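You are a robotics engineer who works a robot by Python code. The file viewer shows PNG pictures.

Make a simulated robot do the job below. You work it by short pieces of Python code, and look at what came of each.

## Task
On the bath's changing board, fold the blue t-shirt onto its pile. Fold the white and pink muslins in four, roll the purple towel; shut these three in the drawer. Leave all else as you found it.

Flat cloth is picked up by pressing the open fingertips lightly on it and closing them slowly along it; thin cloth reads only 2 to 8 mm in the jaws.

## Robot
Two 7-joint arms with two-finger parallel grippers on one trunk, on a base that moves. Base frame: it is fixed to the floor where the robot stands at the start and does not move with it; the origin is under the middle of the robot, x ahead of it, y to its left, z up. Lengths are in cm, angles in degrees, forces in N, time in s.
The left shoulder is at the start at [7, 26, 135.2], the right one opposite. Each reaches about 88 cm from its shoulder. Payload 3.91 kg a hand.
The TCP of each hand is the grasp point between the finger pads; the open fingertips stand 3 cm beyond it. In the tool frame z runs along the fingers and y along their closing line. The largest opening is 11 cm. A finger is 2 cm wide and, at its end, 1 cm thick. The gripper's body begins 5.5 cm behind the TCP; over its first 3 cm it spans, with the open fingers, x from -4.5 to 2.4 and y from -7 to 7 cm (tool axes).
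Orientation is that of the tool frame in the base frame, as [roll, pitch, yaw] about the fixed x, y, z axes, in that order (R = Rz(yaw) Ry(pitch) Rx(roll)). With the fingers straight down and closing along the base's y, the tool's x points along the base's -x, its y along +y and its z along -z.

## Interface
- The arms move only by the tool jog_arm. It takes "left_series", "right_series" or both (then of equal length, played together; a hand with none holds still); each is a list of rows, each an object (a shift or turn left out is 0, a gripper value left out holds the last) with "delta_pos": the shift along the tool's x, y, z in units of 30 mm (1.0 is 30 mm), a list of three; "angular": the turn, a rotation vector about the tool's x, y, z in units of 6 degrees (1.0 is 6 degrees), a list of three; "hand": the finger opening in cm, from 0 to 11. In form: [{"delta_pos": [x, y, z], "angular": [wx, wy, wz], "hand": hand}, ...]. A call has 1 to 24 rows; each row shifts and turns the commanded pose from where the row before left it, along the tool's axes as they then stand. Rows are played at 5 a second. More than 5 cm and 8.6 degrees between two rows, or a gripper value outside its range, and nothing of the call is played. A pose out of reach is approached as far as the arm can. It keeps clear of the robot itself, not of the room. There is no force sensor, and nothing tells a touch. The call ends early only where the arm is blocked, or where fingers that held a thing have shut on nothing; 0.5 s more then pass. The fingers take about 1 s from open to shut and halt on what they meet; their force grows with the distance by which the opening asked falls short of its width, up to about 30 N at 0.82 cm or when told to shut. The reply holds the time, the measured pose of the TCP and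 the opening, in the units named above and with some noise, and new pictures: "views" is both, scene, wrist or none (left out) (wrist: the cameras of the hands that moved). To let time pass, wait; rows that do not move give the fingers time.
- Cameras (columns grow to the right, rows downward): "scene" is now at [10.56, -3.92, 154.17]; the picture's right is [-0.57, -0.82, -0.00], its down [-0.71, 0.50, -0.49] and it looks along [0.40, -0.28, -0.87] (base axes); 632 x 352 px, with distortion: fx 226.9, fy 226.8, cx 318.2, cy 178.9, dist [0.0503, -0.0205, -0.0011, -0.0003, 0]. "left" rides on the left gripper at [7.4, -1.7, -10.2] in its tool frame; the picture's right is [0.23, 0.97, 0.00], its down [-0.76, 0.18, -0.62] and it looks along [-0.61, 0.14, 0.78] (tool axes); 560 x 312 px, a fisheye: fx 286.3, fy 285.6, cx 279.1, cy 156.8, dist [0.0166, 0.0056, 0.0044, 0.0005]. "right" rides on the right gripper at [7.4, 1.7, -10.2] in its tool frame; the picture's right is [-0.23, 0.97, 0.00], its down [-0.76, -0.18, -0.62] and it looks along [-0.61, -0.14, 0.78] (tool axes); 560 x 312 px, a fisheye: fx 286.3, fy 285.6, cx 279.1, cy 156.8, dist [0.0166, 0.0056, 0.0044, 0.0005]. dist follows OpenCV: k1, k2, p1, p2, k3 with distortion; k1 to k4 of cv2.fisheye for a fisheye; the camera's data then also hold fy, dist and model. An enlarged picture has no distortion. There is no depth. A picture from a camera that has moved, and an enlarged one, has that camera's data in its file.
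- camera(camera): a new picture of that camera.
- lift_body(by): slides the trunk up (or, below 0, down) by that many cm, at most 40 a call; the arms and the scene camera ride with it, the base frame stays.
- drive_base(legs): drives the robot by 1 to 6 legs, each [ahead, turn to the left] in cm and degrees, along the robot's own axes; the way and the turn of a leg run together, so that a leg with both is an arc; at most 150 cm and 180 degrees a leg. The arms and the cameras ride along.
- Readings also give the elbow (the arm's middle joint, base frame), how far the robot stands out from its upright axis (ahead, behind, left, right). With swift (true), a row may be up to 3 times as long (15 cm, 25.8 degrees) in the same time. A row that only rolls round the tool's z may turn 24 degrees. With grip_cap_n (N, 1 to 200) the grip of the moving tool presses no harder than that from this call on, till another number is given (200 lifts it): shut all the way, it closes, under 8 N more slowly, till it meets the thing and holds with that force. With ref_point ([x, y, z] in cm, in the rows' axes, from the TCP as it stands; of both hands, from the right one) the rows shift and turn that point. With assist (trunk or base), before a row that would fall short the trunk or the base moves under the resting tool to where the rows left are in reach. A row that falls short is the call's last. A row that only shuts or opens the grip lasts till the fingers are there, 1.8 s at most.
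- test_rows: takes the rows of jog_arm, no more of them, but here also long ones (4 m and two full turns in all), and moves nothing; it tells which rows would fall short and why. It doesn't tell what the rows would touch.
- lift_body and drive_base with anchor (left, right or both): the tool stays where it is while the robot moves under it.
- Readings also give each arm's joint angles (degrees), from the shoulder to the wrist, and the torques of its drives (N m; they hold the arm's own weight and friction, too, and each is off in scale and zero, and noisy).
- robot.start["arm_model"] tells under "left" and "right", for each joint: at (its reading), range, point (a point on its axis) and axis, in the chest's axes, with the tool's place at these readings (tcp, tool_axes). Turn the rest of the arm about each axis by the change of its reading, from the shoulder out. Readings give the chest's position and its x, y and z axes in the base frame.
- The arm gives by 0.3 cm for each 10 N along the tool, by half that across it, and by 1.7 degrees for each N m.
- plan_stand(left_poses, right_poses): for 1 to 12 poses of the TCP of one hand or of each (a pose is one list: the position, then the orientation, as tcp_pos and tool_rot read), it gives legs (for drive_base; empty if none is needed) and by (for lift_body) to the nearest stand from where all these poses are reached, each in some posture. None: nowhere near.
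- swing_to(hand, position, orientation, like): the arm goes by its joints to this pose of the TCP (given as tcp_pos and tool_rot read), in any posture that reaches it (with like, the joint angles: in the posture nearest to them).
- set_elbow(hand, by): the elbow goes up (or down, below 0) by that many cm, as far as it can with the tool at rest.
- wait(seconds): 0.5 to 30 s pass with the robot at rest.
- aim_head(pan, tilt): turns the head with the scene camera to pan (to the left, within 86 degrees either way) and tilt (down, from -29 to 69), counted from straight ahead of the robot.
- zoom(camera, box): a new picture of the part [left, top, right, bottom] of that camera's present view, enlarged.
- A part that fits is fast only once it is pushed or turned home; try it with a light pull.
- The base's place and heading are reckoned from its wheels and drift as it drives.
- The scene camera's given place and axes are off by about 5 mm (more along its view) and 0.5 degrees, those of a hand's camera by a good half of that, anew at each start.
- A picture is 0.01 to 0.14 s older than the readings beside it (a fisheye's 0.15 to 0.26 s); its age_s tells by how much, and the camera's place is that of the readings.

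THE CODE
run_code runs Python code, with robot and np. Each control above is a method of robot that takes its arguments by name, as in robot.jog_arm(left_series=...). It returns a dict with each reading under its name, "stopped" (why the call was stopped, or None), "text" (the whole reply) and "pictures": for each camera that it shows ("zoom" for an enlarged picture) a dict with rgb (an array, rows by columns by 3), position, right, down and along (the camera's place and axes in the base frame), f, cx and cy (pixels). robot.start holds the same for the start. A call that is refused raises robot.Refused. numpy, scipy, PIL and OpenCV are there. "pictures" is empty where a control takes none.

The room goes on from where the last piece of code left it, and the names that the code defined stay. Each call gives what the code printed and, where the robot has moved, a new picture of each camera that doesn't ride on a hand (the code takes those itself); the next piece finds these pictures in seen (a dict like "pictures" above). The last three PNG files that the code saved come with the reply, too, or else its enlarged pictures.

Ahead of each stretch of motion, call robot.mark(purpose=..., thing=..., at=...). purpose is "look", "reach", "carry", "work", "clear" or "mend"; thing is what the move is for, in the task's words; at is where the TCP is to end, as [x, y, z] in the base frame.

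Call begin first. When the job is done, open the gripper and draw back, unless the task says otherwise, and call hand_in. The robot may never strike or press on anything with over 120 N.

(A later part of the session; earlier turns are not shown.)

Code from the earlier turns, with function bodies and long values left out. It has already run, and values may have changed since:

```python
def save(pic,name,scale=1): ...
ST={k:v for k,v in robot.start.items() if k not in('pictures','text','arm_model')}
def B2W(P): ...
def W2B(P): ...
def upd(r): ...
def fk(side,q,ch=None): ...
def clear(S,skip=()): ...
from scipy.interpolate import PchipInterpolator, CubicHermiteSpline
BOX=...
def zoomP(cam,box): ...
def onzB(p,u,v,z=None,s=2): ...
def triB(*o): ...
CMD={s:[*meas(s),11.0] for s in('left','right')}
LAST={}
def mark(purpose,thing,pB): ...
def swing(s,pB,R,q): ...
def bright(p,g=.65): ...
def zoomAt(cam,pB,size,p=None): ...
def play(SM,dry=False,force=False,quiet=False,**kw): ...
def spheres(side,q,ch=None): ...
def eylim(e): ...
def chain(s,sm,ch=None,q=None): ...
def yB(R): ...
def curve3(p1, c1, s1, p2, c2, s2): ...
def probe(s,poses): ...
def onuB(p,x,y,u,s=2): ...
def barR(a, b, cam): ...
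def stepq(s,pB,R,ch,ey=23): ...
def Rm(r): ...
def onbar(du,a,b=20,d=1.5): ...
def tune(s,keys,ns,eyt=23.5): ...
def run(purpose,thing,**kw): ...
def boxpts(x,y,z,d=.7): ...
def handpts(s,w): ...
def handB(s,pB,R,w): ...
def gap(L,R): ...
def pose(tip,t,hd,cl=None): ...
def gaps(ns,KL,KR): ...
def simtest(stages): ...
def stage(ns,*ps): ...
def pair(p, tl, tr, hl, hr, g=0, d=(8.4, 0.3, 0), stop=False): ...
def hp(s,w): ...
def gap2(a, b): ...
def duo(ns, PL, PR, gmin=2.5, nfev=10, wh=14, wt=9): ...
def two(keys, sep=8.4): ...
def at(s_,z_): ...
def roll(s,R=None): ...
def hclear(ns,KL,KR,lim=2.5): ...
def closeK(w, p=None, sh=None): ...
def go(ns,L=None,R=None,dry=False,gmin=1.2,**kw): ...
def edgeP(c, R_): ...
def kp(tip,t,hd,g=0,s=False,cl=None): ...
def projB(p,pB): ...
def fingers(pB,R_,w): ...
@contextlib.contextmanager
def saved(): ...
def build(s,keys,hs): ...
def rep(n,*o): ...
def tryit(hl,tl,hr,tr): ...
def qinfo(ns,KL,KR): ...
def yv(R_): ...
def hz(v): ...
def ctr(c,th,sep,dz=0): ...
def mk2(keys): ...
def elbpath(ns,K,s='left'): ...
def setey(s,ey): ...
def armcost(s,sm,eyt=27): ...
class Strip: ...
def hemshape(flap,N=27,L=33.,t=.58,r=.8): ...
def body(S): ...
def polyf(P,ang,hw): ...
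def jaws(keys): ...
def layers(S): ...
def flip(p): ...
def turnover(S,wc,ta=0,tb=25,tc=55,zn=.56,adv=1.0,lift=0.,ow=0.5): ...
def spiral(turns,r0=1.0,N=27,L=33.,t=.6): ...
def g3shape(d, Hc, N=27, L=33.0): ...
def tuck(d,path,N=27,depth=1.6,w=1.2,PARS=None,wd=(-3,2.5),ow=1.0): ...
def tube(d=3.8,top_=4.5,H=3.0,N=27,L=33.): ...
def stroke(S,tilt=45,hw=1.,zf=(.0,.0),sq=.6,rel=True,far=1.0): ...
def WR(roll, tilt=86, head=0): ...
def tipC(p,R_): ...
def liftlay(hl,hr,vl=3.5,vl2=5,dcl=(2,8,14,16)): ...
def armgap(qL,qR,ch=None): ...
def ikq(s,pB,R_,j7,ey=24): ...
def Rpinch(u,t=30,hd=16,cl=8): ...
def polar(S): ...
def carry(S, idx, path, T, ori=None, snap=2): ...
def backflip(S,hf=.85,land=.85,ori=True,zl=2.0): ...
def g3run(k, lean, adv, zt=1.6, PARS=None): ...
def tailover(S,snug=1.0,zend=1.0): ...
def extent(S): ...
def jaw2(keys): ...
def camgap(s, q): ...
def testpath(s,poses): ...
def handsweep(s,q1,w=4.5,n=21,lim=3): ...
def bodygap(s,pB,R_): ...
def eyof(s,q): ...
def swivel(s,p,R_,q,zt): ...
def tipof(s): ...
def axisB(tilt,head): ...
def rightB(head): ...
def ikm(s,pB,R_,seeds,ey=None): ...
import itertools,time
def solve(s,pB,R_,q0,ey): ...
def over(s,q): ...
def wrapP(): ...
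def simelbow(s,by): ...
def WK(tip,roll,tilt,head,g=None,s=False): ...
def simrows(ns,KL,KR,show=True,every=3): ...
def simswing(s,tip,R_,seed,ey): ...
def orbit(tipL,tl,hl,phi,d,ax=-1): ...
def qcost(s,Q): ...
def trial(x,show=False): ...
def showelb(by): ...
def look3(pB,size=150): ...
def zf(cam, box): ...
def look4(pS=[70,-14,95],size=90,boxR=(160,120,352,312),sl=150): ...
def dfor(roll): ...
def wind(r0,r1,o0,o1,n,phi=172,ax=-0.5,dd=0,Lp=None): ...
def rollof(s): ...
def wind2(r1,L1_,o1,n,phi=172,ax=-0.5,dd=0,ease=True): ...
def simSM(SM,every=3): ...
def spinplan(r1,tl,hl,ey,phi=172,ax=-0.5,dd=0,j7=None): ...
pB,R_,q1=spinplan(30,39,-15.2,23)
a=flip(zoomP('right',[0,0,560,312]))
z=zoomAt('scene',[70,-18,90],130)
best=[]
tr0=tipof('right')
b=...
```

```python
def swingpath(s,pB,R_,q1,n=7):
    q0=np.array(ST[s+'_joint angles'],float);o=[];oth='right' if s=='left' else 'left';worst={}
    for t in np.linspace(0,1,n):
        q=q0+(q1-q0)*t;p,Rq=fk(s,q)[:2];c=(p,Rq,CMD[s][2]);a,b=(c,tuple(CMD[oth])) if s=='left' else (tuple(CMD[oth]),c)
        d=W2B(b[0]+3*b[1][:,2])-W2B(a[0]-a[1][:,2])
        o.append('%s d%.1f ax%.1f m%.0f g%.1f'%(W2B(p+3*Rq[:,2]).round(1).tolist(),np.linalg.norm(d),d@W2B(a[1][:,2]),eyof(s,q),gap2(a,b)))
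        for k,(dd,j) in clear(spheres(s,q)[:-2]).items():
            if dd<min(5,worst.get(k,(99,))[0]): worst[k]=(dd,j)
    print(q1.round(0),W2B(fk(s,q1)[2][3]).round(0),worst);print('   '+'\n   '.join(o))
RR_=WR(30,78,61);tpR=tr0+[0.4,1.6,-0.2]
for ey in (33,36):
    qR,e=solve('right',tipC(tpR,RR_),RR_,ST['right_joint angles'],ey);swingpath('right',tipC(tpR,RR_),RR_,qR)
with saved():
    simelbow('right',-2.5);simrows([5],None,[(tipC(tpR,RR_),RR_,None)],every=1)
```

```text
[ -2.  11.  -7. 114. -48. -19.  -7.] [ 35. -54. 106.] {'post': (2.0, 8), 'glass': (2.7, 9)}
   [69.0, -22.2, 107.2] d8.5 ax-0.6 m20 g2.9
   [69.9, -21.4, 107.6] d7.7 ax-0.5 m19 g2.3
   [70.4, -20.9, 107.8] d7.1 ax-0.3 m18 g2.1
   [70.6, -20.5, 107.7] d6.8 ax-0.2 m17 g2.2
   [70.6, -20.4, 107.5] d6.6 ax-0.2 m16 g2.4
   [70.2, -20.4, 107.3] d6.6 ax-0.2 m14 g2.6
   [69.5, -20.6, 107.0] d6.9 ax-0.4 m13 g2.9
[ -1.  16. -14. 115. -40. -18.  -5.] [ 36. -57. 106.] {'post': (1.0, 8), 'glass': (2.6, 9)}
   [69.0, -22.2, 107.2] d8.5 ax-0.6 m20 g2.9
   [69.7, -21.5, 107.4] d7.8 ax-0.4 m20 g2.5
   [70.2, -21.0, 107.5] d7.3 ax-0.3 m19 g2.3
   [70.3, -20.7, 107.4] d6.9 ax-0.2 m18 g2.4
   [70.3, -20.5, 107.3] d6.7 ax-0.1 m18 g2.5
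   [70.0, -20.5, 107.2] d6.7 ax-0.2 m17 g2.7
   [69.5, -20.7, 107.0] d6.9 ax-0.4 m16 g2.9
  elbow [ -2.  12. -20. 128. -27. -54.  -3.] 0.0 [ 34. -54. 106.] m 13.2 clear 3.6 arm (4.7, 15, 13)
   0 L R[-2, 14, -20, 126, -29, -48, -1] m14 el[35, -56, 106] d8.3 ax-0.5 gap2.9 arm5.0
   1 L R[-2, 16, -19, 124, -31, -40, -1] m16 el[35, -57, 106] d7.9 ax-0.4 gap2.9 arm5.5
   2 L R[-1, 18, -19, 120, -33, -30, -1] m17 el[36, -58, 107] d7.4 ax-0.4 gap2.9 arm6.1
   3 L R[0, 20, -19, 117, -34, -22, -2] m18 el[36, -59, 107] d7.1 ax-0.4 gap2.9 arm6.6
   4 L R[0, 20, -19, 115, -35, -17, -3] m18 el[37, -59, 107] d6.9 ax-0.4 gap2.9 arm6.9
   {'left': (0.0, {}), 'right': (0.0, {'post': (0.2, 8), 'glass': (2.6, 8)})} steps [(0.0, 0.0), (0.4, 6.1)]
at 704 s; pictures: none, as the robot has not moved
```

```python
for by in (0,-2):
  for L1_ in (([72.5,-8.5,102.7],39,-12),([72.5,-8.5,102.7],40,-14)):
    with saved():
        print(by,L1_)
        if by: simelbow('right',by)
        simSM(wind2(40,L1_,(30,77,60),7),every=2)
```

```text
0 ([72.5, -8.5, 102.7], 39, -12)
   1 L[14, -1, -38, 109, 19, -83, 29] m3.6 el[35, 3, 107] R[5, 25, -38, 125, -11, -46, 0] m20.6 el[40, -61, 108] gap3.1
   3 L[12, -1, -35, 111, 20, -83, 29] m3.7 el[34, 3, 106] R[7, 25, -39, 121, -12, -35, -1] m20.7 el[41, -61, 108] gap3.4
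   5 L[11, -2, -32, 112, 21, -83, 29] m3.6 el[33, 2, 106] R[8, 25, -40, 116, -14, -25, -2] m20.5 el[41, -61, 108] gap3.4
   6 L[10, -2, -31, 112, 21, -83, 28] m3.6 el[33, 2, 106] R[9, 25, -41, 114, -15, -22, -2] m20.4 el[42, -60, 108] gap3.5
   {'left': (0.01, {}), 'right': (0.0, {'post': (1.1, 7)})} [2.2, 4.1]
0 ([72.5, -8.5, 102.7], 40, -14)
   1 L[13, -2, -37, 109, 18, -82, 28] m3.2 el[34, 2, 107] R[5, 25, -38, 125, -10, -46, 0] m20.6 el[40, -61, 108] gap3.1
   3 L[11, -3, -32, 111, 18, -82, 26] m2.7 el[33, 1, 106] R[6, 25, -39, 121, -12, -35, -1] m20.6 el[40, -61, 108] gap3.4
   5 L[8, -5, -27, 112, 17, -82, 24] m1.7 el[32, 0, 106] R[8, 25, -40, 116, -14, -25, -2] m20.4 el[41, -61, 108] gap3.4
   6 L[8, -6, -25, 112, 17, -82, 24] m1.3 el[31, 0, 106] R[8, 25, -41, 114, -15, -22, -2] m20.2 el[41, -60, 108] gap3.5
   {'left': (0.0, {}), 'right': (0.0, {'post': (1.4, 7)})} [2.0, 4.1]
-2 ([72.5, -8.5, 102.7], 39, -12)
  elbow [ -1.  16. -24. 128. -23. -54.  -2.] 0.0 [ 36. -56. 106.] m 15.3 clear 3.6 arm (4.7, 15, 13)
   1 L[14, -1, -38, 109, 19, -83, 29] m3.6 el[35, 3, 107] R[-1, 16, -25, 125, -23, -47, -3] m15.6 el[36, -57, 106] gap3.1
   3 L[12, -1, -35, 111, 20, -83, 29] m3.7 el[34, 3, 106] R[1, 17, -26, 120, -25, -36, -5] m16.0 el[37, -57, 106] gap3.4
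   5 L[11, -2, -32, 112, 21, -83, 29] m3.6 el[33, 2, 106] R[2, 17, -27, 116, -27, -26, -6] m16.0 el[38, -57, 106] gap3.4
   6 L[10, -2, -31, 112, 21, -83, 28] m3.6 el[33, 2, 106] R[3, 17, -27, 114, -28, -23, -6] m15.9 el[38, -57, 106] gap3.5
   {'left': (0.01, {}), 'right': (0.0, {})} [2.2, 4.1]
-2 ([72.5, -8.5, 102.7], 40, -14)
  elbow [ -1.  16. -24. 128. -23. -54.  -2.] 0.0 [ 36. -56. 106.] m 15.3 clear 3.6 arm (4.7, 15, 13)
   1 L[13, -2, -37, 109, 18, -82, 28] m3.2 el[34, 2, 107] R[-1, 16, -25, 125, -23, -47, -4] m15.6 el[36, -57, 106] gap3.1
   3 L[11, -3, -32, 111, 18, -82, 26] m2.7 el[33, 1, 106] R[0, 17, -26, 121, -25, -36, -5] m15.8 el[36, -57, 106] gap3.4
   5 L[8, -5, -27, 112, 17, -82, 24] m1.7 el[32, 0, 106] R[2, 17, -27, 116, -27, -26, -6] m15.8 el[37, -57, 106] gap3.4
   6 L[8, -6, -25, 112, 17, -82, 24] m1.3 el[31, 0, 106] R[2, 17, -27, 114, -27, -23, -7] m15.7 el[38, -56, 106] gap3.5
   {'left': (0.0, {}), 'right': (0.0, {})} [2.0, 4.1]
at 704 s; pictures: none, as the robot has not moved
```

```python
mark('work','purple towel',[66.5,-18,107.5])
r=upd(robot.set_elbow(hand='right',by=-2.3));print(r['stopped'])
SM=wind2(40,([72.5,-8.5,102.7],39,-12),(30,77,60),7)
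play(SM)
for r1 in (115,130):
    pB,R_,q1=spinplan(r1,39,-13.5,23,ax=-0.3)
look4([70,-12,95],boxR=(130,120,322,312))
```

```text
None
rows 7 max step 1.1 cm 4.1 deg
  left q [10, -2, -30, 112, 21, -83, 28] ikerr 0.00 dq 2 maxJ5 21 elb [ 33.   2. 106.] {}
  right q [3, 18, -28, 114, -26, -23, -6] ikerr 0.00 dq 6 maxJ5 26 elb [ 38. -57. 107.] {}
  test: every row is in reach
L [ 70.7   -8.14 105.  ] err [ 0.04 -0.03 -0.03] 0.3 w 0.39 q [10, -2, -30, 112, 20, -83, 28] elb [ 33.   2. 106.] {}
R [ 67.47 -18.61 107.49] err [ 0.01 -0.15 -0.09] 0.2 w 0.41 q [3, 18, -28, 114, -26, -23, -6] elb [ 38. -57. 107.] {}
  t 707.2 chest [ 20.44 -23.48 142.87]
[ 72.2 -11.6 103.1] [ 15.  -1. -43. 110.  45. -84.  90.] 0.0 [ 35.   2. 107.] {'wall': (5.2, 5)} arm (5.2, 15, 14)
     d8.0(8.1) ax-0.5 m3.5 g3.4 | d7.2(7.3) ax-0.5 m3.4 g2.8 | d6.5(6.5) ax-0.4 m3.4 g2.4 | d5.7(5.7) ax-0.4 m3.3 g2.5 | d5.0(5.0) ax-0.3 m3.3 g3.0
[ 72.1 -12.2 103.2] [ 16.  -1. -45. 110.  49. -84. 104.] 0.01 [ 35.   3. 107.] {'wall': (4.8, 5)} arm (6.1, 13, 13)
     d8.0(8.1) ax-0.5 m3.5 g3.4 | d7.1(7.1) ax-0.5 m3.4 g2.4 | d6.1(6.2) ax-0.4 m3.4 g2.3 | d5.3(5.3) ax-0.3 m3.4 g2.9 | d4.4(4.4) ax-0.3 m3.4 g2.1
at 710 s; pictures: scene, tw.png, full.png
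```

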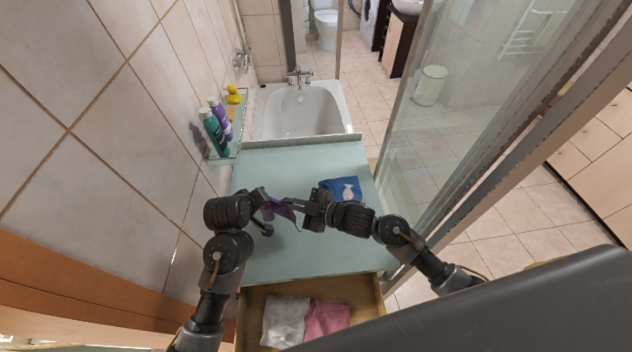

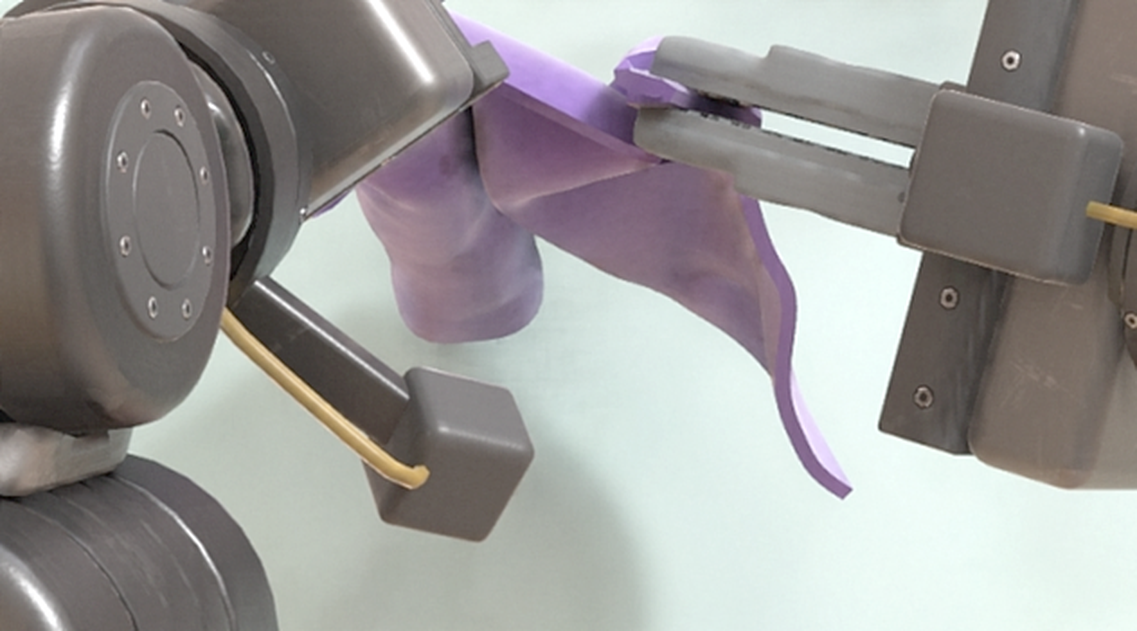

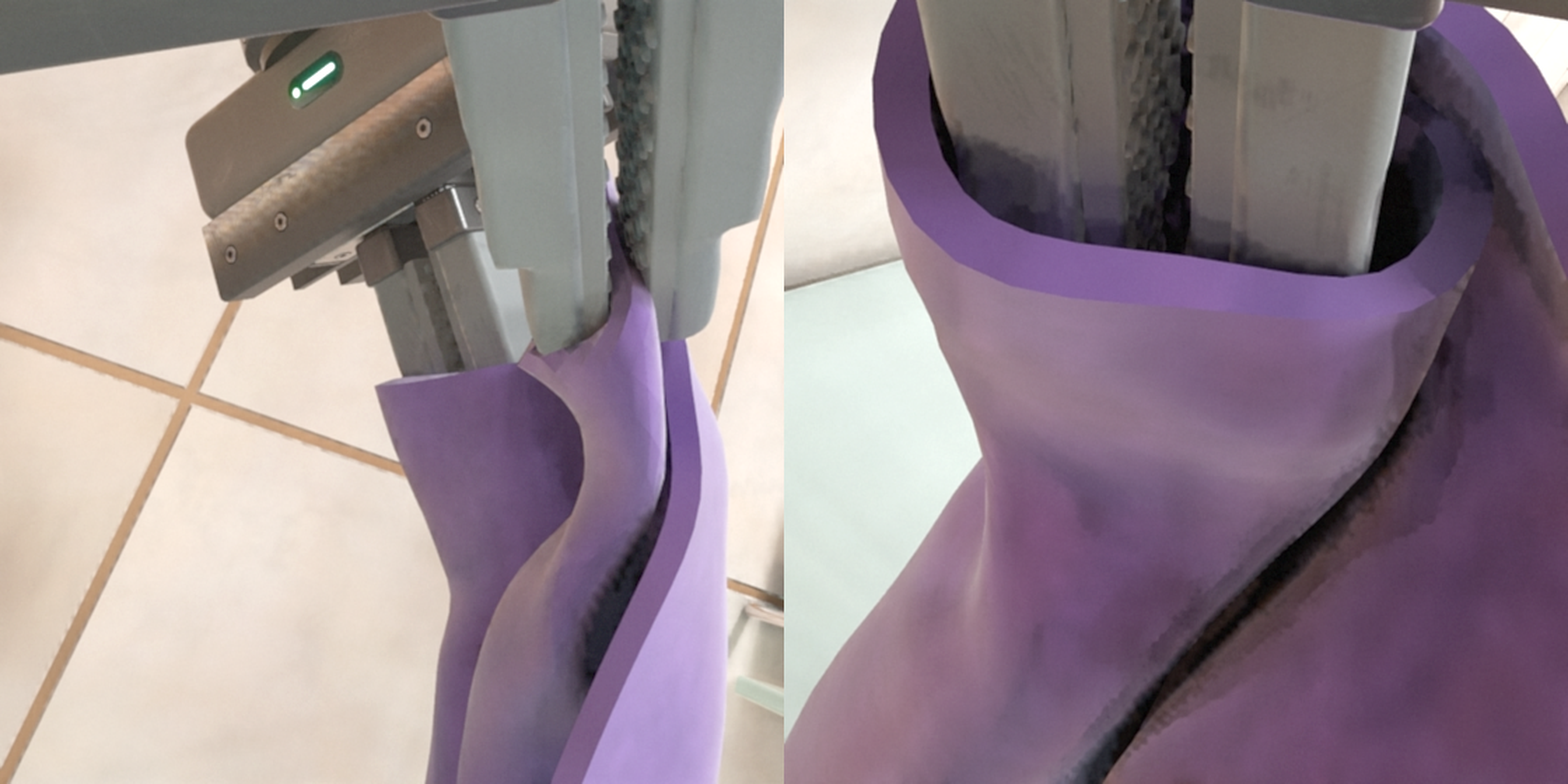

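```python
pB,R_,q1=spinplan(120,39,-13.5,23,ax=-0.3)
mark('work','purple towel',pB)
swing('left',pB,R_,q1)
a=flip(zoomP('right',[0,0,560,312]));b=flip(zoomP('left',[0,0,560,312]));LAST['fr']=a;LAST['fl']=b
save(np.vstack([bright(a,.75),bright(b,.75)]),'full2.png',1.3)
look4([70,-13,95],boxR=(130,120,322,312))
```

```text
[ 72.2 -11.8 103.1] [ 15.  -1. -43. 110.  46. -84.  95.] 0.01 [ 35.   2. 107.] {'wall': (5.1, 5)} arm (5.5, 15, 14)
     d8.0(8.1) ax-0.5 m3.5 g3.4 | d7.2(7.2) ax-0.5 m3.4 g2.6 | d6.3(6.4) ax-0.4 m3.4 g2.4 | d5.6(5.6) ax-0.4 m3.4 g2.6 | d4.8(4.8) ax-0.3 m3.3 g2.7
L [ 70.33 -11.43 105.46] err [ 0.01 -0.05 -0.02] 0.3 w 0.39 q [16, -1, -44, 110, 48, -84, 94] elb [ 35.   3. 107.] {}
R [ 67.44 -18.58 107.54] err [-0.02 -0.12 -0.04] 0.2 w 0.44 q [3, 18, -28, 114, -26, -23, -6] elb [ 38. -57. 107.] {}
  t 711.8 chest [ 20.43 -23.48 142.84]
at 713 s; pictures: scene, full2.png, tw.png, full.png
```

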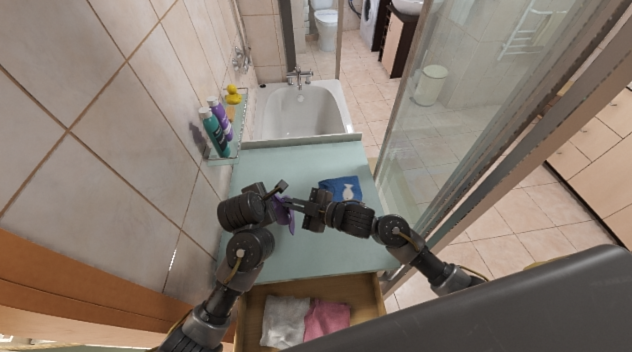

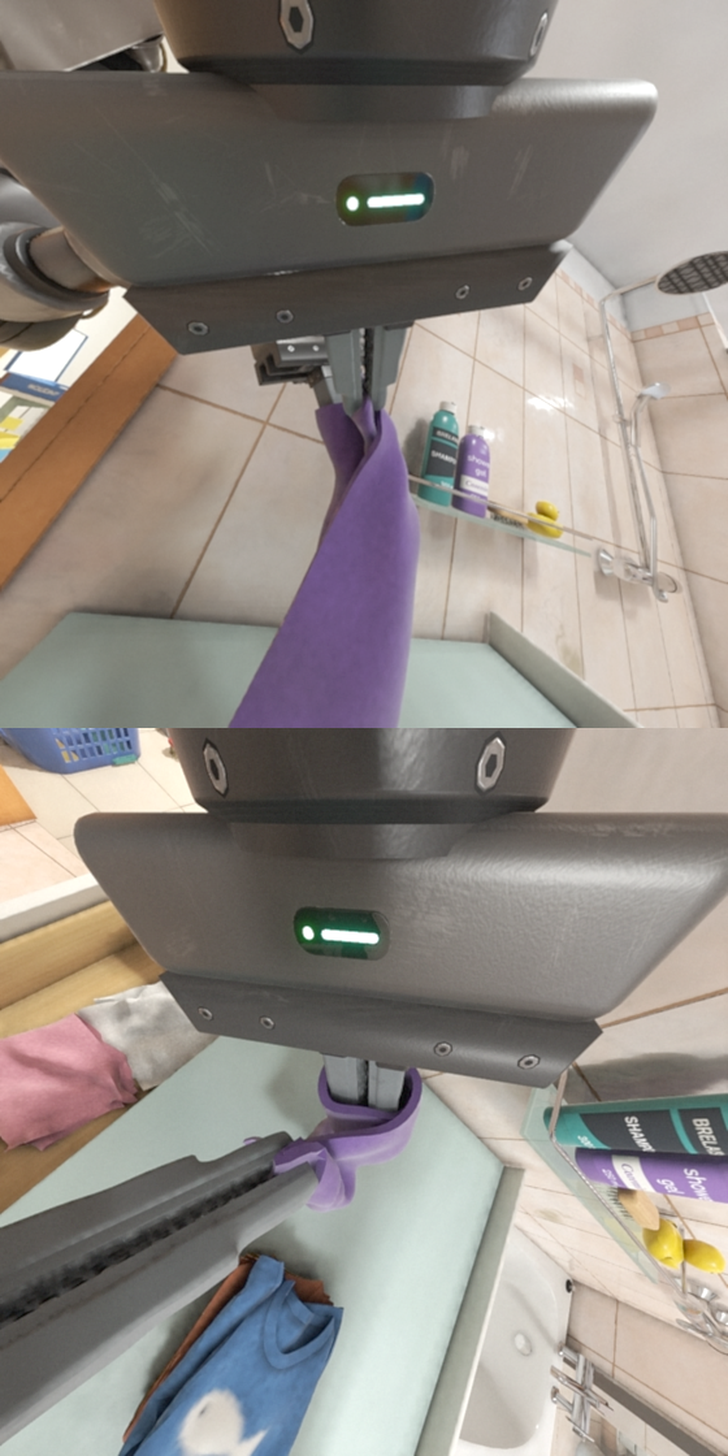

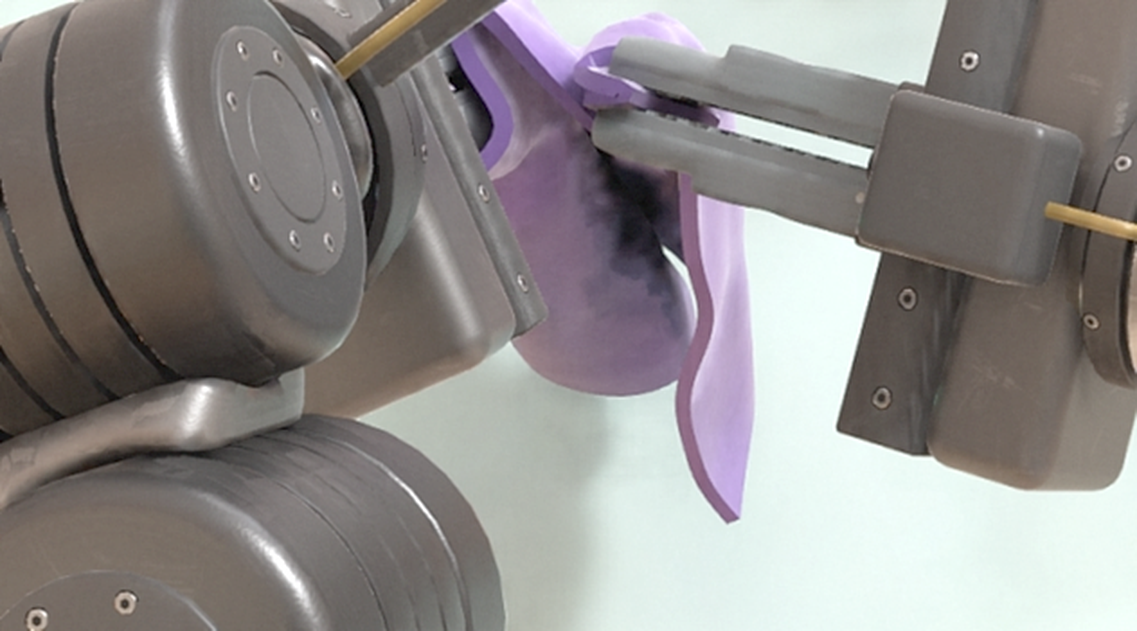

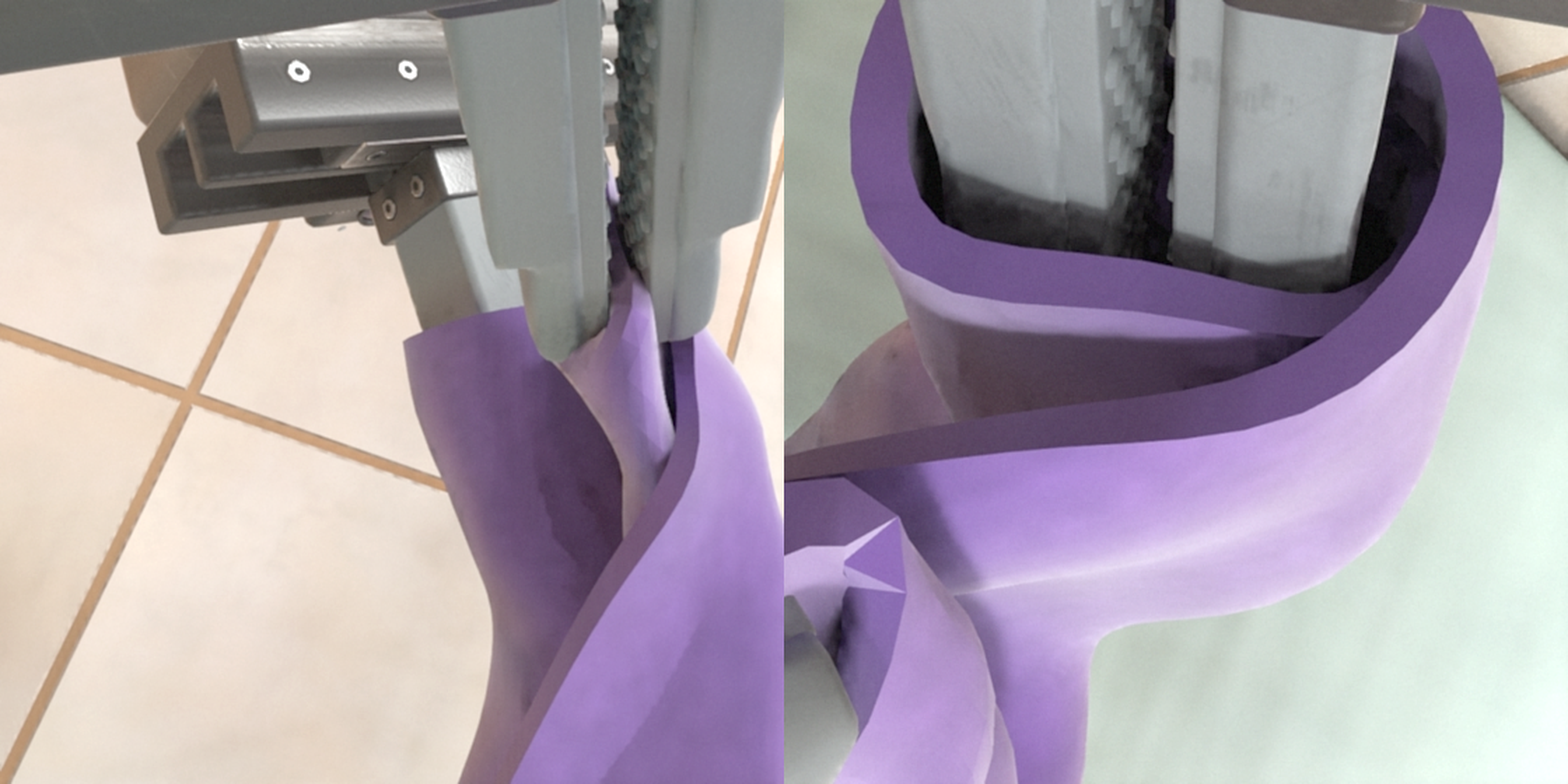

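```python
z=LAST['s']
for zz in (82,84,86):
    print(zz,'near rim',onzB(z,612,395,zz,1.8).round(1),'right',onzB(z,695,300,zz,1.8).round(1),'corner',onzB(z,735,520,zz,1.8).round(1))
b=zoomAt('left',[70,-15,90],260);LAST['left']=b;save(bright(b,.75),'l.png',1.5)
print(rollof('left'),rollof('right'),tipof('left').round(1),tipof('right').round(1))
```

```text
82 near rim [ 74.1 -12.5  82. ] right [ 77.1 -15.1  82. ] corner [ 69.6 -16.1  82. ]
84 near rim [ 73.1 -12.7  84. ] right [ 76.  -15.3  84. ] corner [ 68.7 -16.3  84. ]
86 near rim [ 72. -13.  86.] right [ 74.9 -15.5  86. ] corner [ 67.8 -16.5  86. ]
(120.0, 39.0, -13.5) (30.0, 77.0, 60.0) [ 72.2 -11.8 103.1] [ 68.9 -15.9 106.9]
at 713 s; pictures: l.png
```

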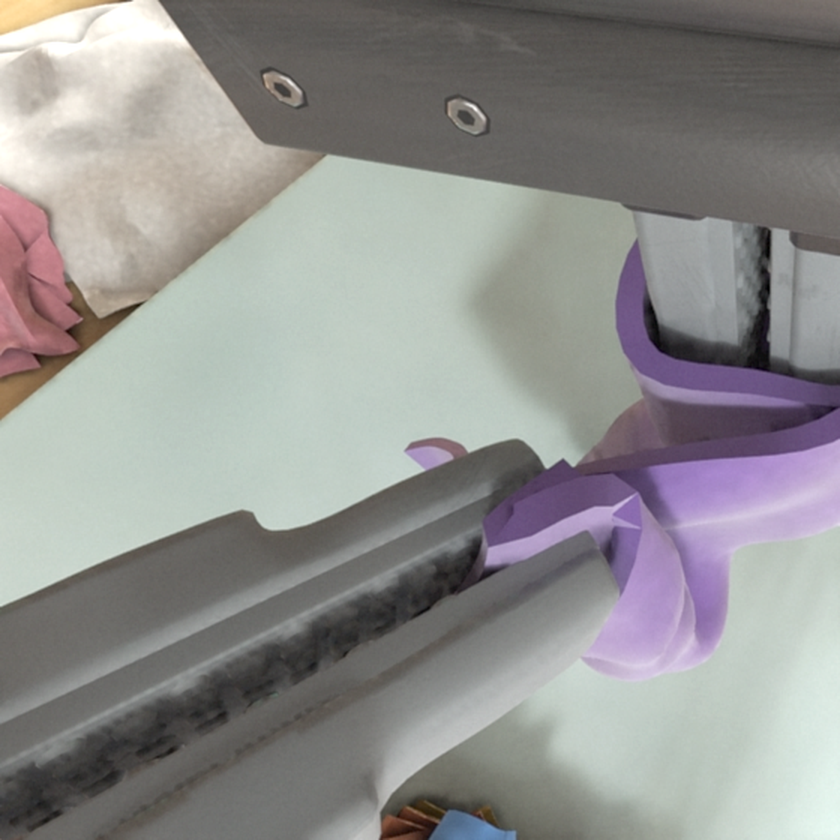

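```python
print(triB((LAST['s'],735,520,1.8),(LAST['left'],406,452,1.5)))
def relR():
    r0,t_,h_=rollof('left');a=axisB(t_,h_);lf=-rightB(h_);up=np.cross(a,lf);d=tipof('right')-(tipof('left')-4*a);return np.degrees(np.arctan2(d@up,d@lf))%360,np.hypot(d@up,d@lf),d@a
print(relR())
def pairSM(keys,ns):
    # keys: (tipL, roll, tilt, head, phi, d, ax, rollR, tiltR, headR)
    k0=[*tipof('left'),*rollof('left'),*relR(),*rollof('right')];Y=np.array([k0]+[[*k[0],*k[1:]] for k in keys],float)
    if Y[0,3]<0 and Y[1,3]>90: Y[0,3]+=360
    T=np.concatenate([[0],np.cumsum(ns)]);D=PchipInterpolator(T,Y).derivative()(T) if len(T)>2 else np.zeros_like(Y);D[0]=(Y[1]-Y[0])/ns[0]*.5;D[-1]=(Y[-1]-Y[-2])/ns[-1]*.4
    SM={'left':[],'right':[]}
    for y in CubicHermiteSpline(T,Y,D)(np.arange(1,T[-1]+1)):
        RL=WR(*y[3:6]);RR_=WR(*y[9:12]);SM['left'].append((B2W(tipC(y[:3],RL)),RL,CMD['left'][2]));SM['right'].append((B2W(tipC(orbit(y[:3],y[4],y[5],*y[6:9]),RR_)),RR_,CMD['right'][2]))
    return SM
K1=[([78,-7,103.5],120,50,-6,175,4.8,-0.3,30,72,58)]
K2=[([76.5,-8.5,99.5],120,54,-4,178,4.8,-0.3,30,70,58),([69,-11,95],120,62,-2,180,4.8,-0.3,30,65,58),([62.5,-12.5,87.5],120,74,0,175,4.8,-0.3,30,58,58)]
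with saved():
    simSM(pairSM(K1,[6]),2);simSM(pairSM(K2,[4,6,6]),2)
```

```text
(array([ 66.76, -16.81,  88.31]), array([0.15, 0.15]))
(np.float64(171.9999999999999), np.float64(4.799859834756364), np.float64(-0.30000000000000515))
   1 L[11, -6, -35, 109, 43, -77, 89] m0.3 el[34, -1, 107] R[6, 16, -29, 111, -27, -26, -5] m15.1 el[40, -55, 107] gap2.7
   3 L[10, -8, -27, 107, 27, -71, 99] m0.0 el[33, -1, 107] R[11, 13, -30, 107, -27, -29, -5] m13.3 el[42, -53, 107] gap2.6
   5 L[10, -8, -24, 105, 22, -66, 103] m-0.0 el[33, -1, 107] R[13, 11, -30, 104, -27, -30, -5] m12.0 el[44, -52, 107] gap2.5
   {'left': (0.0, {}), 'right': (0.0, {'post': (2.9, 7)})} [2.8, 1.1]
   1 L[7, -8, -25, 104, 22, -60, 104] m-0.0 el[31, -2, 106] R[12, 12, -31, 103, -26, -29, -7] m12.5 el[43, -52, 107] gap2.4
   3 L[4, -8, -26, 102, 23, -53, 105] m-0.0 el[29, -2, 106] R[9, 13, -31, 102, -25, -27, -9] m13.0 el[41, -53, 106] gap2.2
   5 L[0, -7, -28, 102, 23, -46, 105] m0.0 el[27, -2, 106] R[6, 14, -31, 104, -24, -27, -10] m13.7 el[40, -54, 106] gap2.0
   7 L[-5, -7, -30, 103, 25, -39, 105] m0.4 el[23, -3, 105] R[2, 15, -32, 106, -22, -28, -12] m14.3 el[37, -55, 106] gap1.7
   9 L[-10, -6, -32, 102, 25, -31, 107] m1.0 el[20, -3, 105] R[-2, 15, -33, 108, -20, -29, -15] m14.7 el[34, -56, 106] gap1.3
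  11 L[-14, -4, -33, 98, 24, -18, 110] m1.7 el[17, -2, 106] R[-6, 15, -34, 107, -17, -29, -18] m14.7 el[32, -56, 106] gap0.8
  13 L[-16, -4, -34, 90, 24, -4, 113] m2.1 el[16, -2, 106] R[-9, 15, -35, 105, -15, -28, -22] m14.5 el[30, -57, 106] gap0.2
  15 L[-17, -4, -34, 84, 25, 5, 115] m1.9 el[15, -2, 106] R[-10, 15, -36, 104, -13, -27, -24] m14.3 el[29, -57, 106] gap0.2
   {'left': (0.0, {}), 'right': (0.01, {})} [2.5, 1.4]
at 713 s; pictures: none, as the robot has not moved
```

```python
def mkkeys(x):
    h1,h2,h3,r1,r3,hr1,hr3,ro1,ro3,tr1,tr3=x
    return [([75,-6.5,102.5],r1,52,h1,200,4.4,0,ro1,tr1,hr1),([72.5,-8,98],(2*r1+r3)/3,57,(h1+h2)/2,205,4.3,0,(2*ro1+ro3)/3,(2*tr1+tr3)/3,(2*hr1+hr3)/3),([67,-10.5,94],(r1+2*r3)/3,63,h2,205,4.3,0,(ro1+2*ro3)/3,(tr1+2*tr3)/3,(hr1+2*hr3)/3),([62.5,-12,89],r3,72,h3,200,4.3,0,ro3,tr3,hr3)]
def boxclear(s,c,names=('board','pile')):
    P=hp(s,c[2])[0];P=W2B(c[0]+P@c[1].T);return min(np.linalg.norm(np.maximum(np.maximum(np.array(BOX[k][0])-P,P-np.array(BOX[k][1])),0),axis=1).min() for k in names)
def cost(x,eb=0):
    SM=pairSM(mkkeys(x),[3,2,2,2]);c=0
    for s in SM:
        Q,E,_=chain(s,SM[s]);c+=E.max()*5
        c+=max(max(0,(2.5-eyof(s,q)))+max(0,3.2-min(v[0] for k,v in clear(spheres(s,q)[:-2]).items() if k!='board'))*1.5+max(0,abs(q[4])-70)/5 for q in Q)
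    c+=max(0,2.3-min(gap2(a,b) for a,b in zip(SM['left'],SM['right'])))*3+max(0,1.8-boxclear('right',SM['right'][-1]))*2
    return c+0.01*(abs(x[3]-103)+abs(x[4]-103))+0.005*(abs(x[7]-30)+abs(x[8]-30))+0.01*max(0,-x[2]-5)
rng=np.random.default_rng(1);x=np.array([-15,-15,-15,103,103,58,58,30,30,77,72.]);c=cost(x);print(c);t0=time.time()
while time.time()-t0<25:
    y=x+rng.normal(0,1,11)*[3,3,3,3,3,3,3,6,6,3,3]*(rng.random(11)<.4);cy=cost(y)
    if cy<c: x,c=y,cy
print(x.round(1),c);xb=x.copy()
with saved(): simSM(pairSM(mkkeys(xb),[7,4,4,4]),2)
```

```text
5.183142140707592
[ -1.9 -19.8  -9.5 102.9 102.8  66.5  63.8  29.5  29.   87.   79.6] 0.07819880511256298
   1 L[13, -2, -41, 110, 45, -79, 91] m3.1 el[34, 2, 107] R[4, 16, -29, 109, -26, -17, -8] m15.4 el[39, -56, 106] gap2.7
   3 L[11, -1, -38, 110, 40, -72, 89] m3.5 el[33, 2, 106] R[6, 14, -30, 102, -26, -9, -11] m14.0 el[40, -54, 106] gap2.6
   5 L[9, 0, -37, 109, 37, -66, 89] m4.4 el[32, 3, 106] R[8, 12, -31, 95, -26, -2, -14] m12.8 el[41, -53, 106] gap2.4
   7 L[6, 0, -34, 109, 30, -60, 93] m4.9 el[30, 3, 106] R[8, 12, -31, 93, -26, 0, -15] m12.4 el[40, -53, 106] gap2.3
   9 L[2, 3, -30, 108, 14, -52, 102] m6.6 el[27, 4, 105] R[5, 12, -32, 91, -24, 1, -18] m12.3 el[39, -53, 106] gap2.3
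  11 L[-2, 6, -30, 107, 5, -44, 107] m8.8 el[24, 6, 105] R[2, 12, -33, 91, -23, 2, -21] m12.4 el[37, -53, 106] gap2.3
  13 L[-5, 9, -31, 106, 0, -35, 109] m10.9 el[21, 8, 105] R[-3, 13, -34, 92, -21, 3, -23] m12.8 el[34, -54, 105] gap2.4
  15 L[-10, 9, -32, 103, 4, -24, 105] m10.6 el[18, 7, 105] R[-6, 13, -34, 91, -19, 5, -26] m13.2 el[32, -55, 106] gap2.4
  17 L[-16, 4, -33, 96, 12, -9, 100] m7.5 el[15, 3, 106] R[-9, 14, -35, 88, -18, 8, -28] m13.6 el[30, -56, 106] gap2.3
  18 L[-17, 3, -33, 93, 15, -4, 99] m6.4 el[15, 2, 106] R[-9, 14, -35, 87, -18, 9, -29] m13.7 el[30, -56, 106] gap2.3
   {'left': (0.0, {}), 'right': (0.01, {'board': (2.3, 15)})} [4.3, 2.3]
at 713 s; pictures: none, as the robot has not moved
```

```python
xb=np.array([-5,-17,-10,103,103,65,63.5,30,29,86,79.5])
print(cost(xb))
SM=pairSM(mkkeys(xb)[:1],[8])
print([round(float(gap2(a,b)),1) for a,b in zip(SM['left'],SM['right'])])
mark('work','purple towel',W2B(SM['left'][-1][0]))
play(SM)
z=zoomAt('scene',[74,-9,90],100);LAST['s']=z;save(bright(z,.7),'tw.png',1.8)
a=flip(zoomP('right',[0,0,560,312]));b=flip(zoomP('left',[0,0,560,312]));LAST['fr']=a;LAST['fl']=b
save(np.vstack([bright(a,.75),bright(b,.75)]),'full2.png',1.4)
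```

```text
2.2191898582495195
[2.7, 2.7, 2.6, 2.6, 2.5, 2.5, 2.4, 2.4]
rows 8 max step 1.1 cm 2.9 deg
  left q [4, -6, -25, 110, 23, -62, 86] ikerr 0.00 dq 5 maxJ5 46 elb [ 29.  -1. 106.] {}
  right q [8, 11, -31, 95, -25, -4, -15] ikerr 0.01 dq 3 maxJ5 26 elb [ 40. -52. 106.] {}
  test: every row is in reach
L [ 72.64  -6.3  104.27] err [-0.   -0.01 -0.08] 0.2 w 0.37 q [4, -6, -26, 110, 23, -62, 86] elb [ 29.  -1. 106.] {}
R [ 69.37 -12.99 104.09] err [ 0.06 -0.02  0.1 ] 0.3 w 0.44 q [8, 11, -31, 95, -25, -3, -15] elb [ 40. -52. 106.] {}
  t 714.8 chest [ 20.44 -23.46 142.84]
at 716 s; pictures: scene, tw.png, full2.png
```

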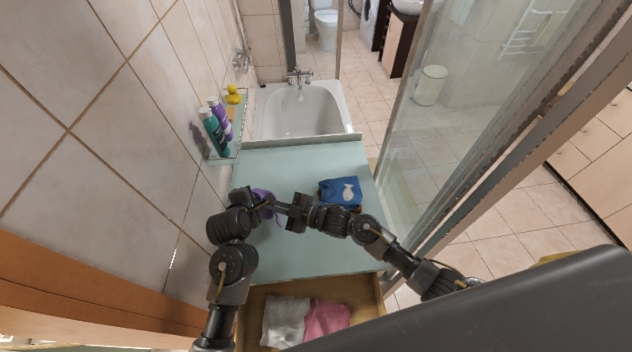

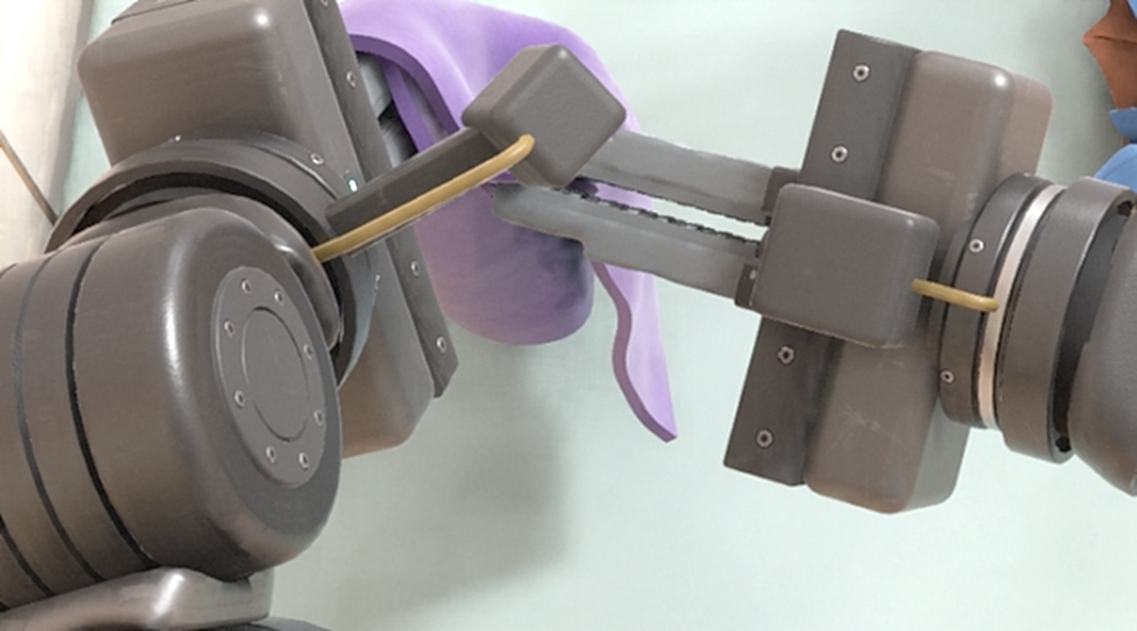

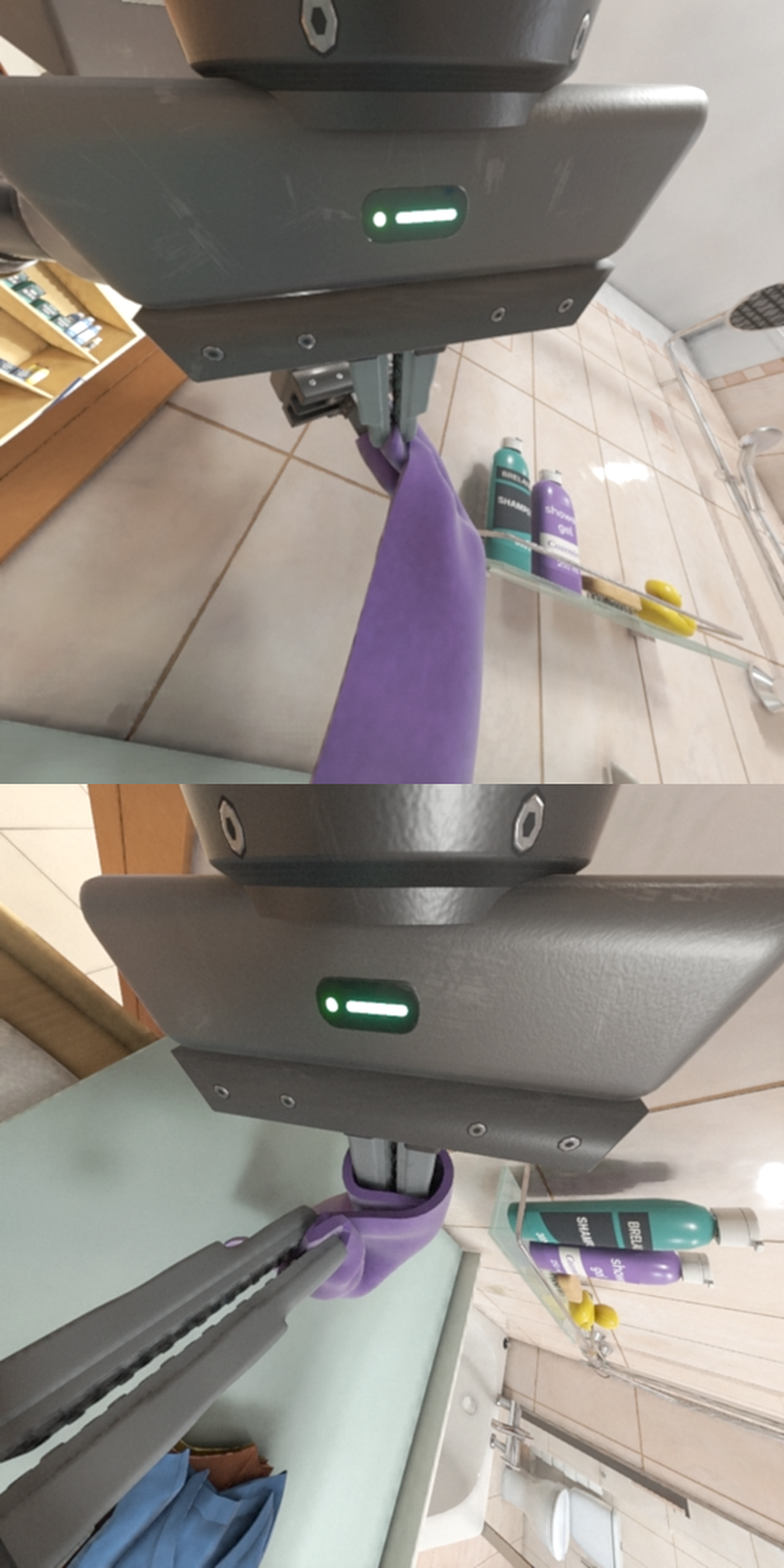

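```python
z=LAST['s']
for zz in (82,84,86):
    print(zz,'near rim',onzB(z,530,345,zz,1.8).round(1),'right',onzB(z,593,285,zz,1.8).round(1),'left',onzB(z,440,300,zz,1.8).round(1),'corner',onzB(z,672,440,zz,1.8).round(1),'fin',onzB(z,650,280,zz,1.8).round(1))
print(triB((z,672,440,1.8),(LAST['fl'],226,459,1.4)))
print(eyof('left',np.array(ST['left_joint angles'])),relR(),rollof('left'))
```

```text
82 near rim [77.4 -6.3 82. ] right [79.6 -8.4 82. ] left [79.6 -3.1 82. ] corner [ 73.3 -11.2  82. ] fin [ 79.6 -10.4  82. ]
84 near rim [76.3 -6.7 84. ] right [78.4 -8.8 84. ] left [78.4 -3.6 84. ] corner [ 72.3 -11.5  84. ] fin [ 78.4 -10.7  84. ]
86 near rim [75.2 -7.1 86. ] right [77.3 -9.1 86. ] left [77.2 -4.1 86. ] corner [ 71.3 -11.8  86. ] fin [ 77.2 -11.   86. ]
(array([ 71.88, -11.86,  85.11]), array([0.22, 0.22]))
1.3 (np.float64(200.00000000000003), np.float64(4.3999999999999995), np.float64(8.456804151871303e-15)) (103.0, 52.0, -5.0)
at 716 s; pictures: none, as the robot has not moved
```

```python
def arc(b,v,L=19.6,rim=79.0):
    b=np.radians(b);return [rim-L*np.sin(b)+2.6*np.cos(b),v,80.2+L*np.cos(b)+2.6*np.sin(b)]
def mkkeys(x):
    h1,h2,h3,r1,r3,hr1,hr3,ro1,ro3,tr1,tr3,ph=x;mix=lambda a,b,t:a+(b-a)*t
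    return [([77,-5.8,100.8],r1,55,h1,198,4.4,0,ro1,tr1,hr1),(arc(35,-8),mix(r1,r3,.33),60,(h1+h2)/2,mix(198,ph,.33),4.4,0,mix(ro1,ro3,.33),mix(tr1,tr3,.33),mix(hr1,hr3,.33)),(arc(55,-10.3),mix(r1,r3,.67),68,h2,mix(198,ph,.67),4.5,0,mix(ro1,ro3,.67),mix(tr1,tr3,.67),mix(hr1,hr3,.67)),(arc(72,-11.7),r3,77,h3,ph,4.6,0,ro3,tr3,hr3)]
def cost(x):
    SM=pairSM(mkkeys(x),[2,2,2,2]);c=0
    for s in SM:
        Q,E,_=chain(s,SM[s]);c+=E.max()*5
        c+=max(max(0,((1.5 if i<2 else 2.5)-eyof(s,q)))*2+max(0,3.2-min(v[0] for k,v in clear(spheres(s,q)[:-2]).items() if k!='board'))*1.5+max(0,abs(q[4])-70)/5 for i,q in enumerate(Q))
    c+=max(0,2.2-min(gap2(a,b) for a,b in zip(SM['left'],SM['right'])))*3+max(0,1.8-boxclear('right',SM['right'][-1]))*2
    return c+0.01*(abs(x[3]-103)+abs(x[4]-103))+0.005*(abs(x[7]-30)+abs(x[8]-30))+0.02*max(0,-x[2])+0.01*max(0,-x[1])+0.005*abs(x[11]-190)
rng=np.random.default_rng(2);x=np.array([-11,-14,-9,103,103,64,64,30,30,86,82,190.]);c=cost(x);print(c);t0=time.time()
while time.time()-t0<25:
    y=x+rng.normal(0,1,12)*[2,3,3,3,3,3,3,6,6,3,3,4]*(rng.random(12)<.4);cy=cost(y)
    if cy<c: x,c=y,cy
print(x.round(1),c);xb=x.copy();print([np.round(k[0],1).tolist() for k in mkkeys(xb)])
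with saved(): simSM(pairSM(mkkeys(xb),[3,6,5,5]),2)
```

```text
1.9680341048128813
[ -3.9  -3.1  -3.3  97.3 109.3  59.9  64.3  30.6  29.5  89.1  82.1 185.4] 0.28654819528507075
[[77.0, -5.8, 100.8], [69.9, -8.0, 97.7], [64.4, -10.3, 93.6], [61.2, -11.7, 88.7]]
   1 L[5, -5, -24, 106, 18, -57, 87] m2.0 el[30, 0, 106] R[7, 8, -31, 90, -21, 1, -20] m10.3 el[40, -51, 106] gap2.4
   3 L[4, -4, -24, 104, 17, -53, 88] m2.4 el[29, 0, 105] R[7, 8, -31, 87, -19, 3, -21] m9.8 el[39, -50, 106] gap2.5
   5 L[0, -4, -26, 106, 18, -49, 88] m2.4 el[26, 0, 105] R[4, 9, -32, 90, -19, 3, -22] m10.5 el[38, -51, 105] gap2.5
   7 L[-6, -4, -27, 108, 20, -44, 88] m2.5 el[23, -1, 105] R[0, 10, -32, 93, -19, 3, -23] m11.5 el[35, -53, 105] gap2.5
   9 L[-10, -3, -28, 109, 20, -37, 89] m2.7 el[19, -1, 105] R[-3, 12, -33, 94, -19, 3, -24] m12.4 el[33, -54, 105] gap2.5
  11 L[-14, -3, -30, 107, 20, -28, 92] m3.0 el[17, -1, 106] R[-6, 13, -33, 95, -18, 5, -25] m13.2 el[32, -55, 106] gap2.5
  13 L[-18, -2, -30, 103, 19, -18, 95] m3.4 el[15, -1, 106] R[-8, 14, -34, 93, -18, 7, -27] m13.9 el[30, -56, 106] gap2.6
  15 L[-19, -2, -31, 97, 18, -6, 99] m3.7 el[14, -1, 106] R[-9, 15, -34, 91, -18, 10, -28] m14.2 el[30, -56, 106] gap2.5
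  17 L[-20, -2, -31, 90, 18, 4, 103] m3.6 el[13, -1, 106] R[-10, 15, -35, 87, -18, 13, -29] m14.4 el[29, -56, 106] gap2.3
  18 L[-20, -2, -31, 88, 18, 8, 104] m3.5 el[13, -1, 106] R[-10, 15, -35, 86, -18, 13, -30] m14.4 el[29, -57, 106] gap2.2
   {'left': (0.0, {}), 'right': (0.01, {'board': (2.2, 15)})} [2.6, 2.7]
at 716 s; pictures: none, as the robot has not moved
```

```python
SM=pairSM(mkkeys(xb)[:3],[3,6,6])
mark('work','purple towel',W2B(SM['left'][-1][0]))
play(SM,quiet=True)
def look5(pS,size=100):
    z=zoomAt('scene',pS,size);LAST['s']=z;save(bright(z,.7),'tw.png',1.8)
    a=flip(zoomP('right',[0,0,560,312]));b=flip(zoomP('left',[0,0,560,312]));LAST['fr']=a;LAST['fl']=b
    save(np.vstack([bright(a,.75),bright(b,.75)]),'full2.png',1.4)
look5([71,-9,86])
```

```text
L [ 61.63 -10.17  94.62] err [-0.02 -0.02 -0.08] 0.3 w 0.37 q [-18, -3, -30, 103, 19, -18, 95] elb [ 15.  -1. 106.] {}
R [ 58.82 -17.22  94.69] err [-0.03 -0.05  0.02] 0.5 w 0.44 q [-8, 14, -33, 93, -19, 8, -27] elb [ 30. -56. 106.] {}
  t 719.8 chest [ 20.41 -23.48 142.88]
at 720 s; pictures: scene, tw.png, full2.png
```

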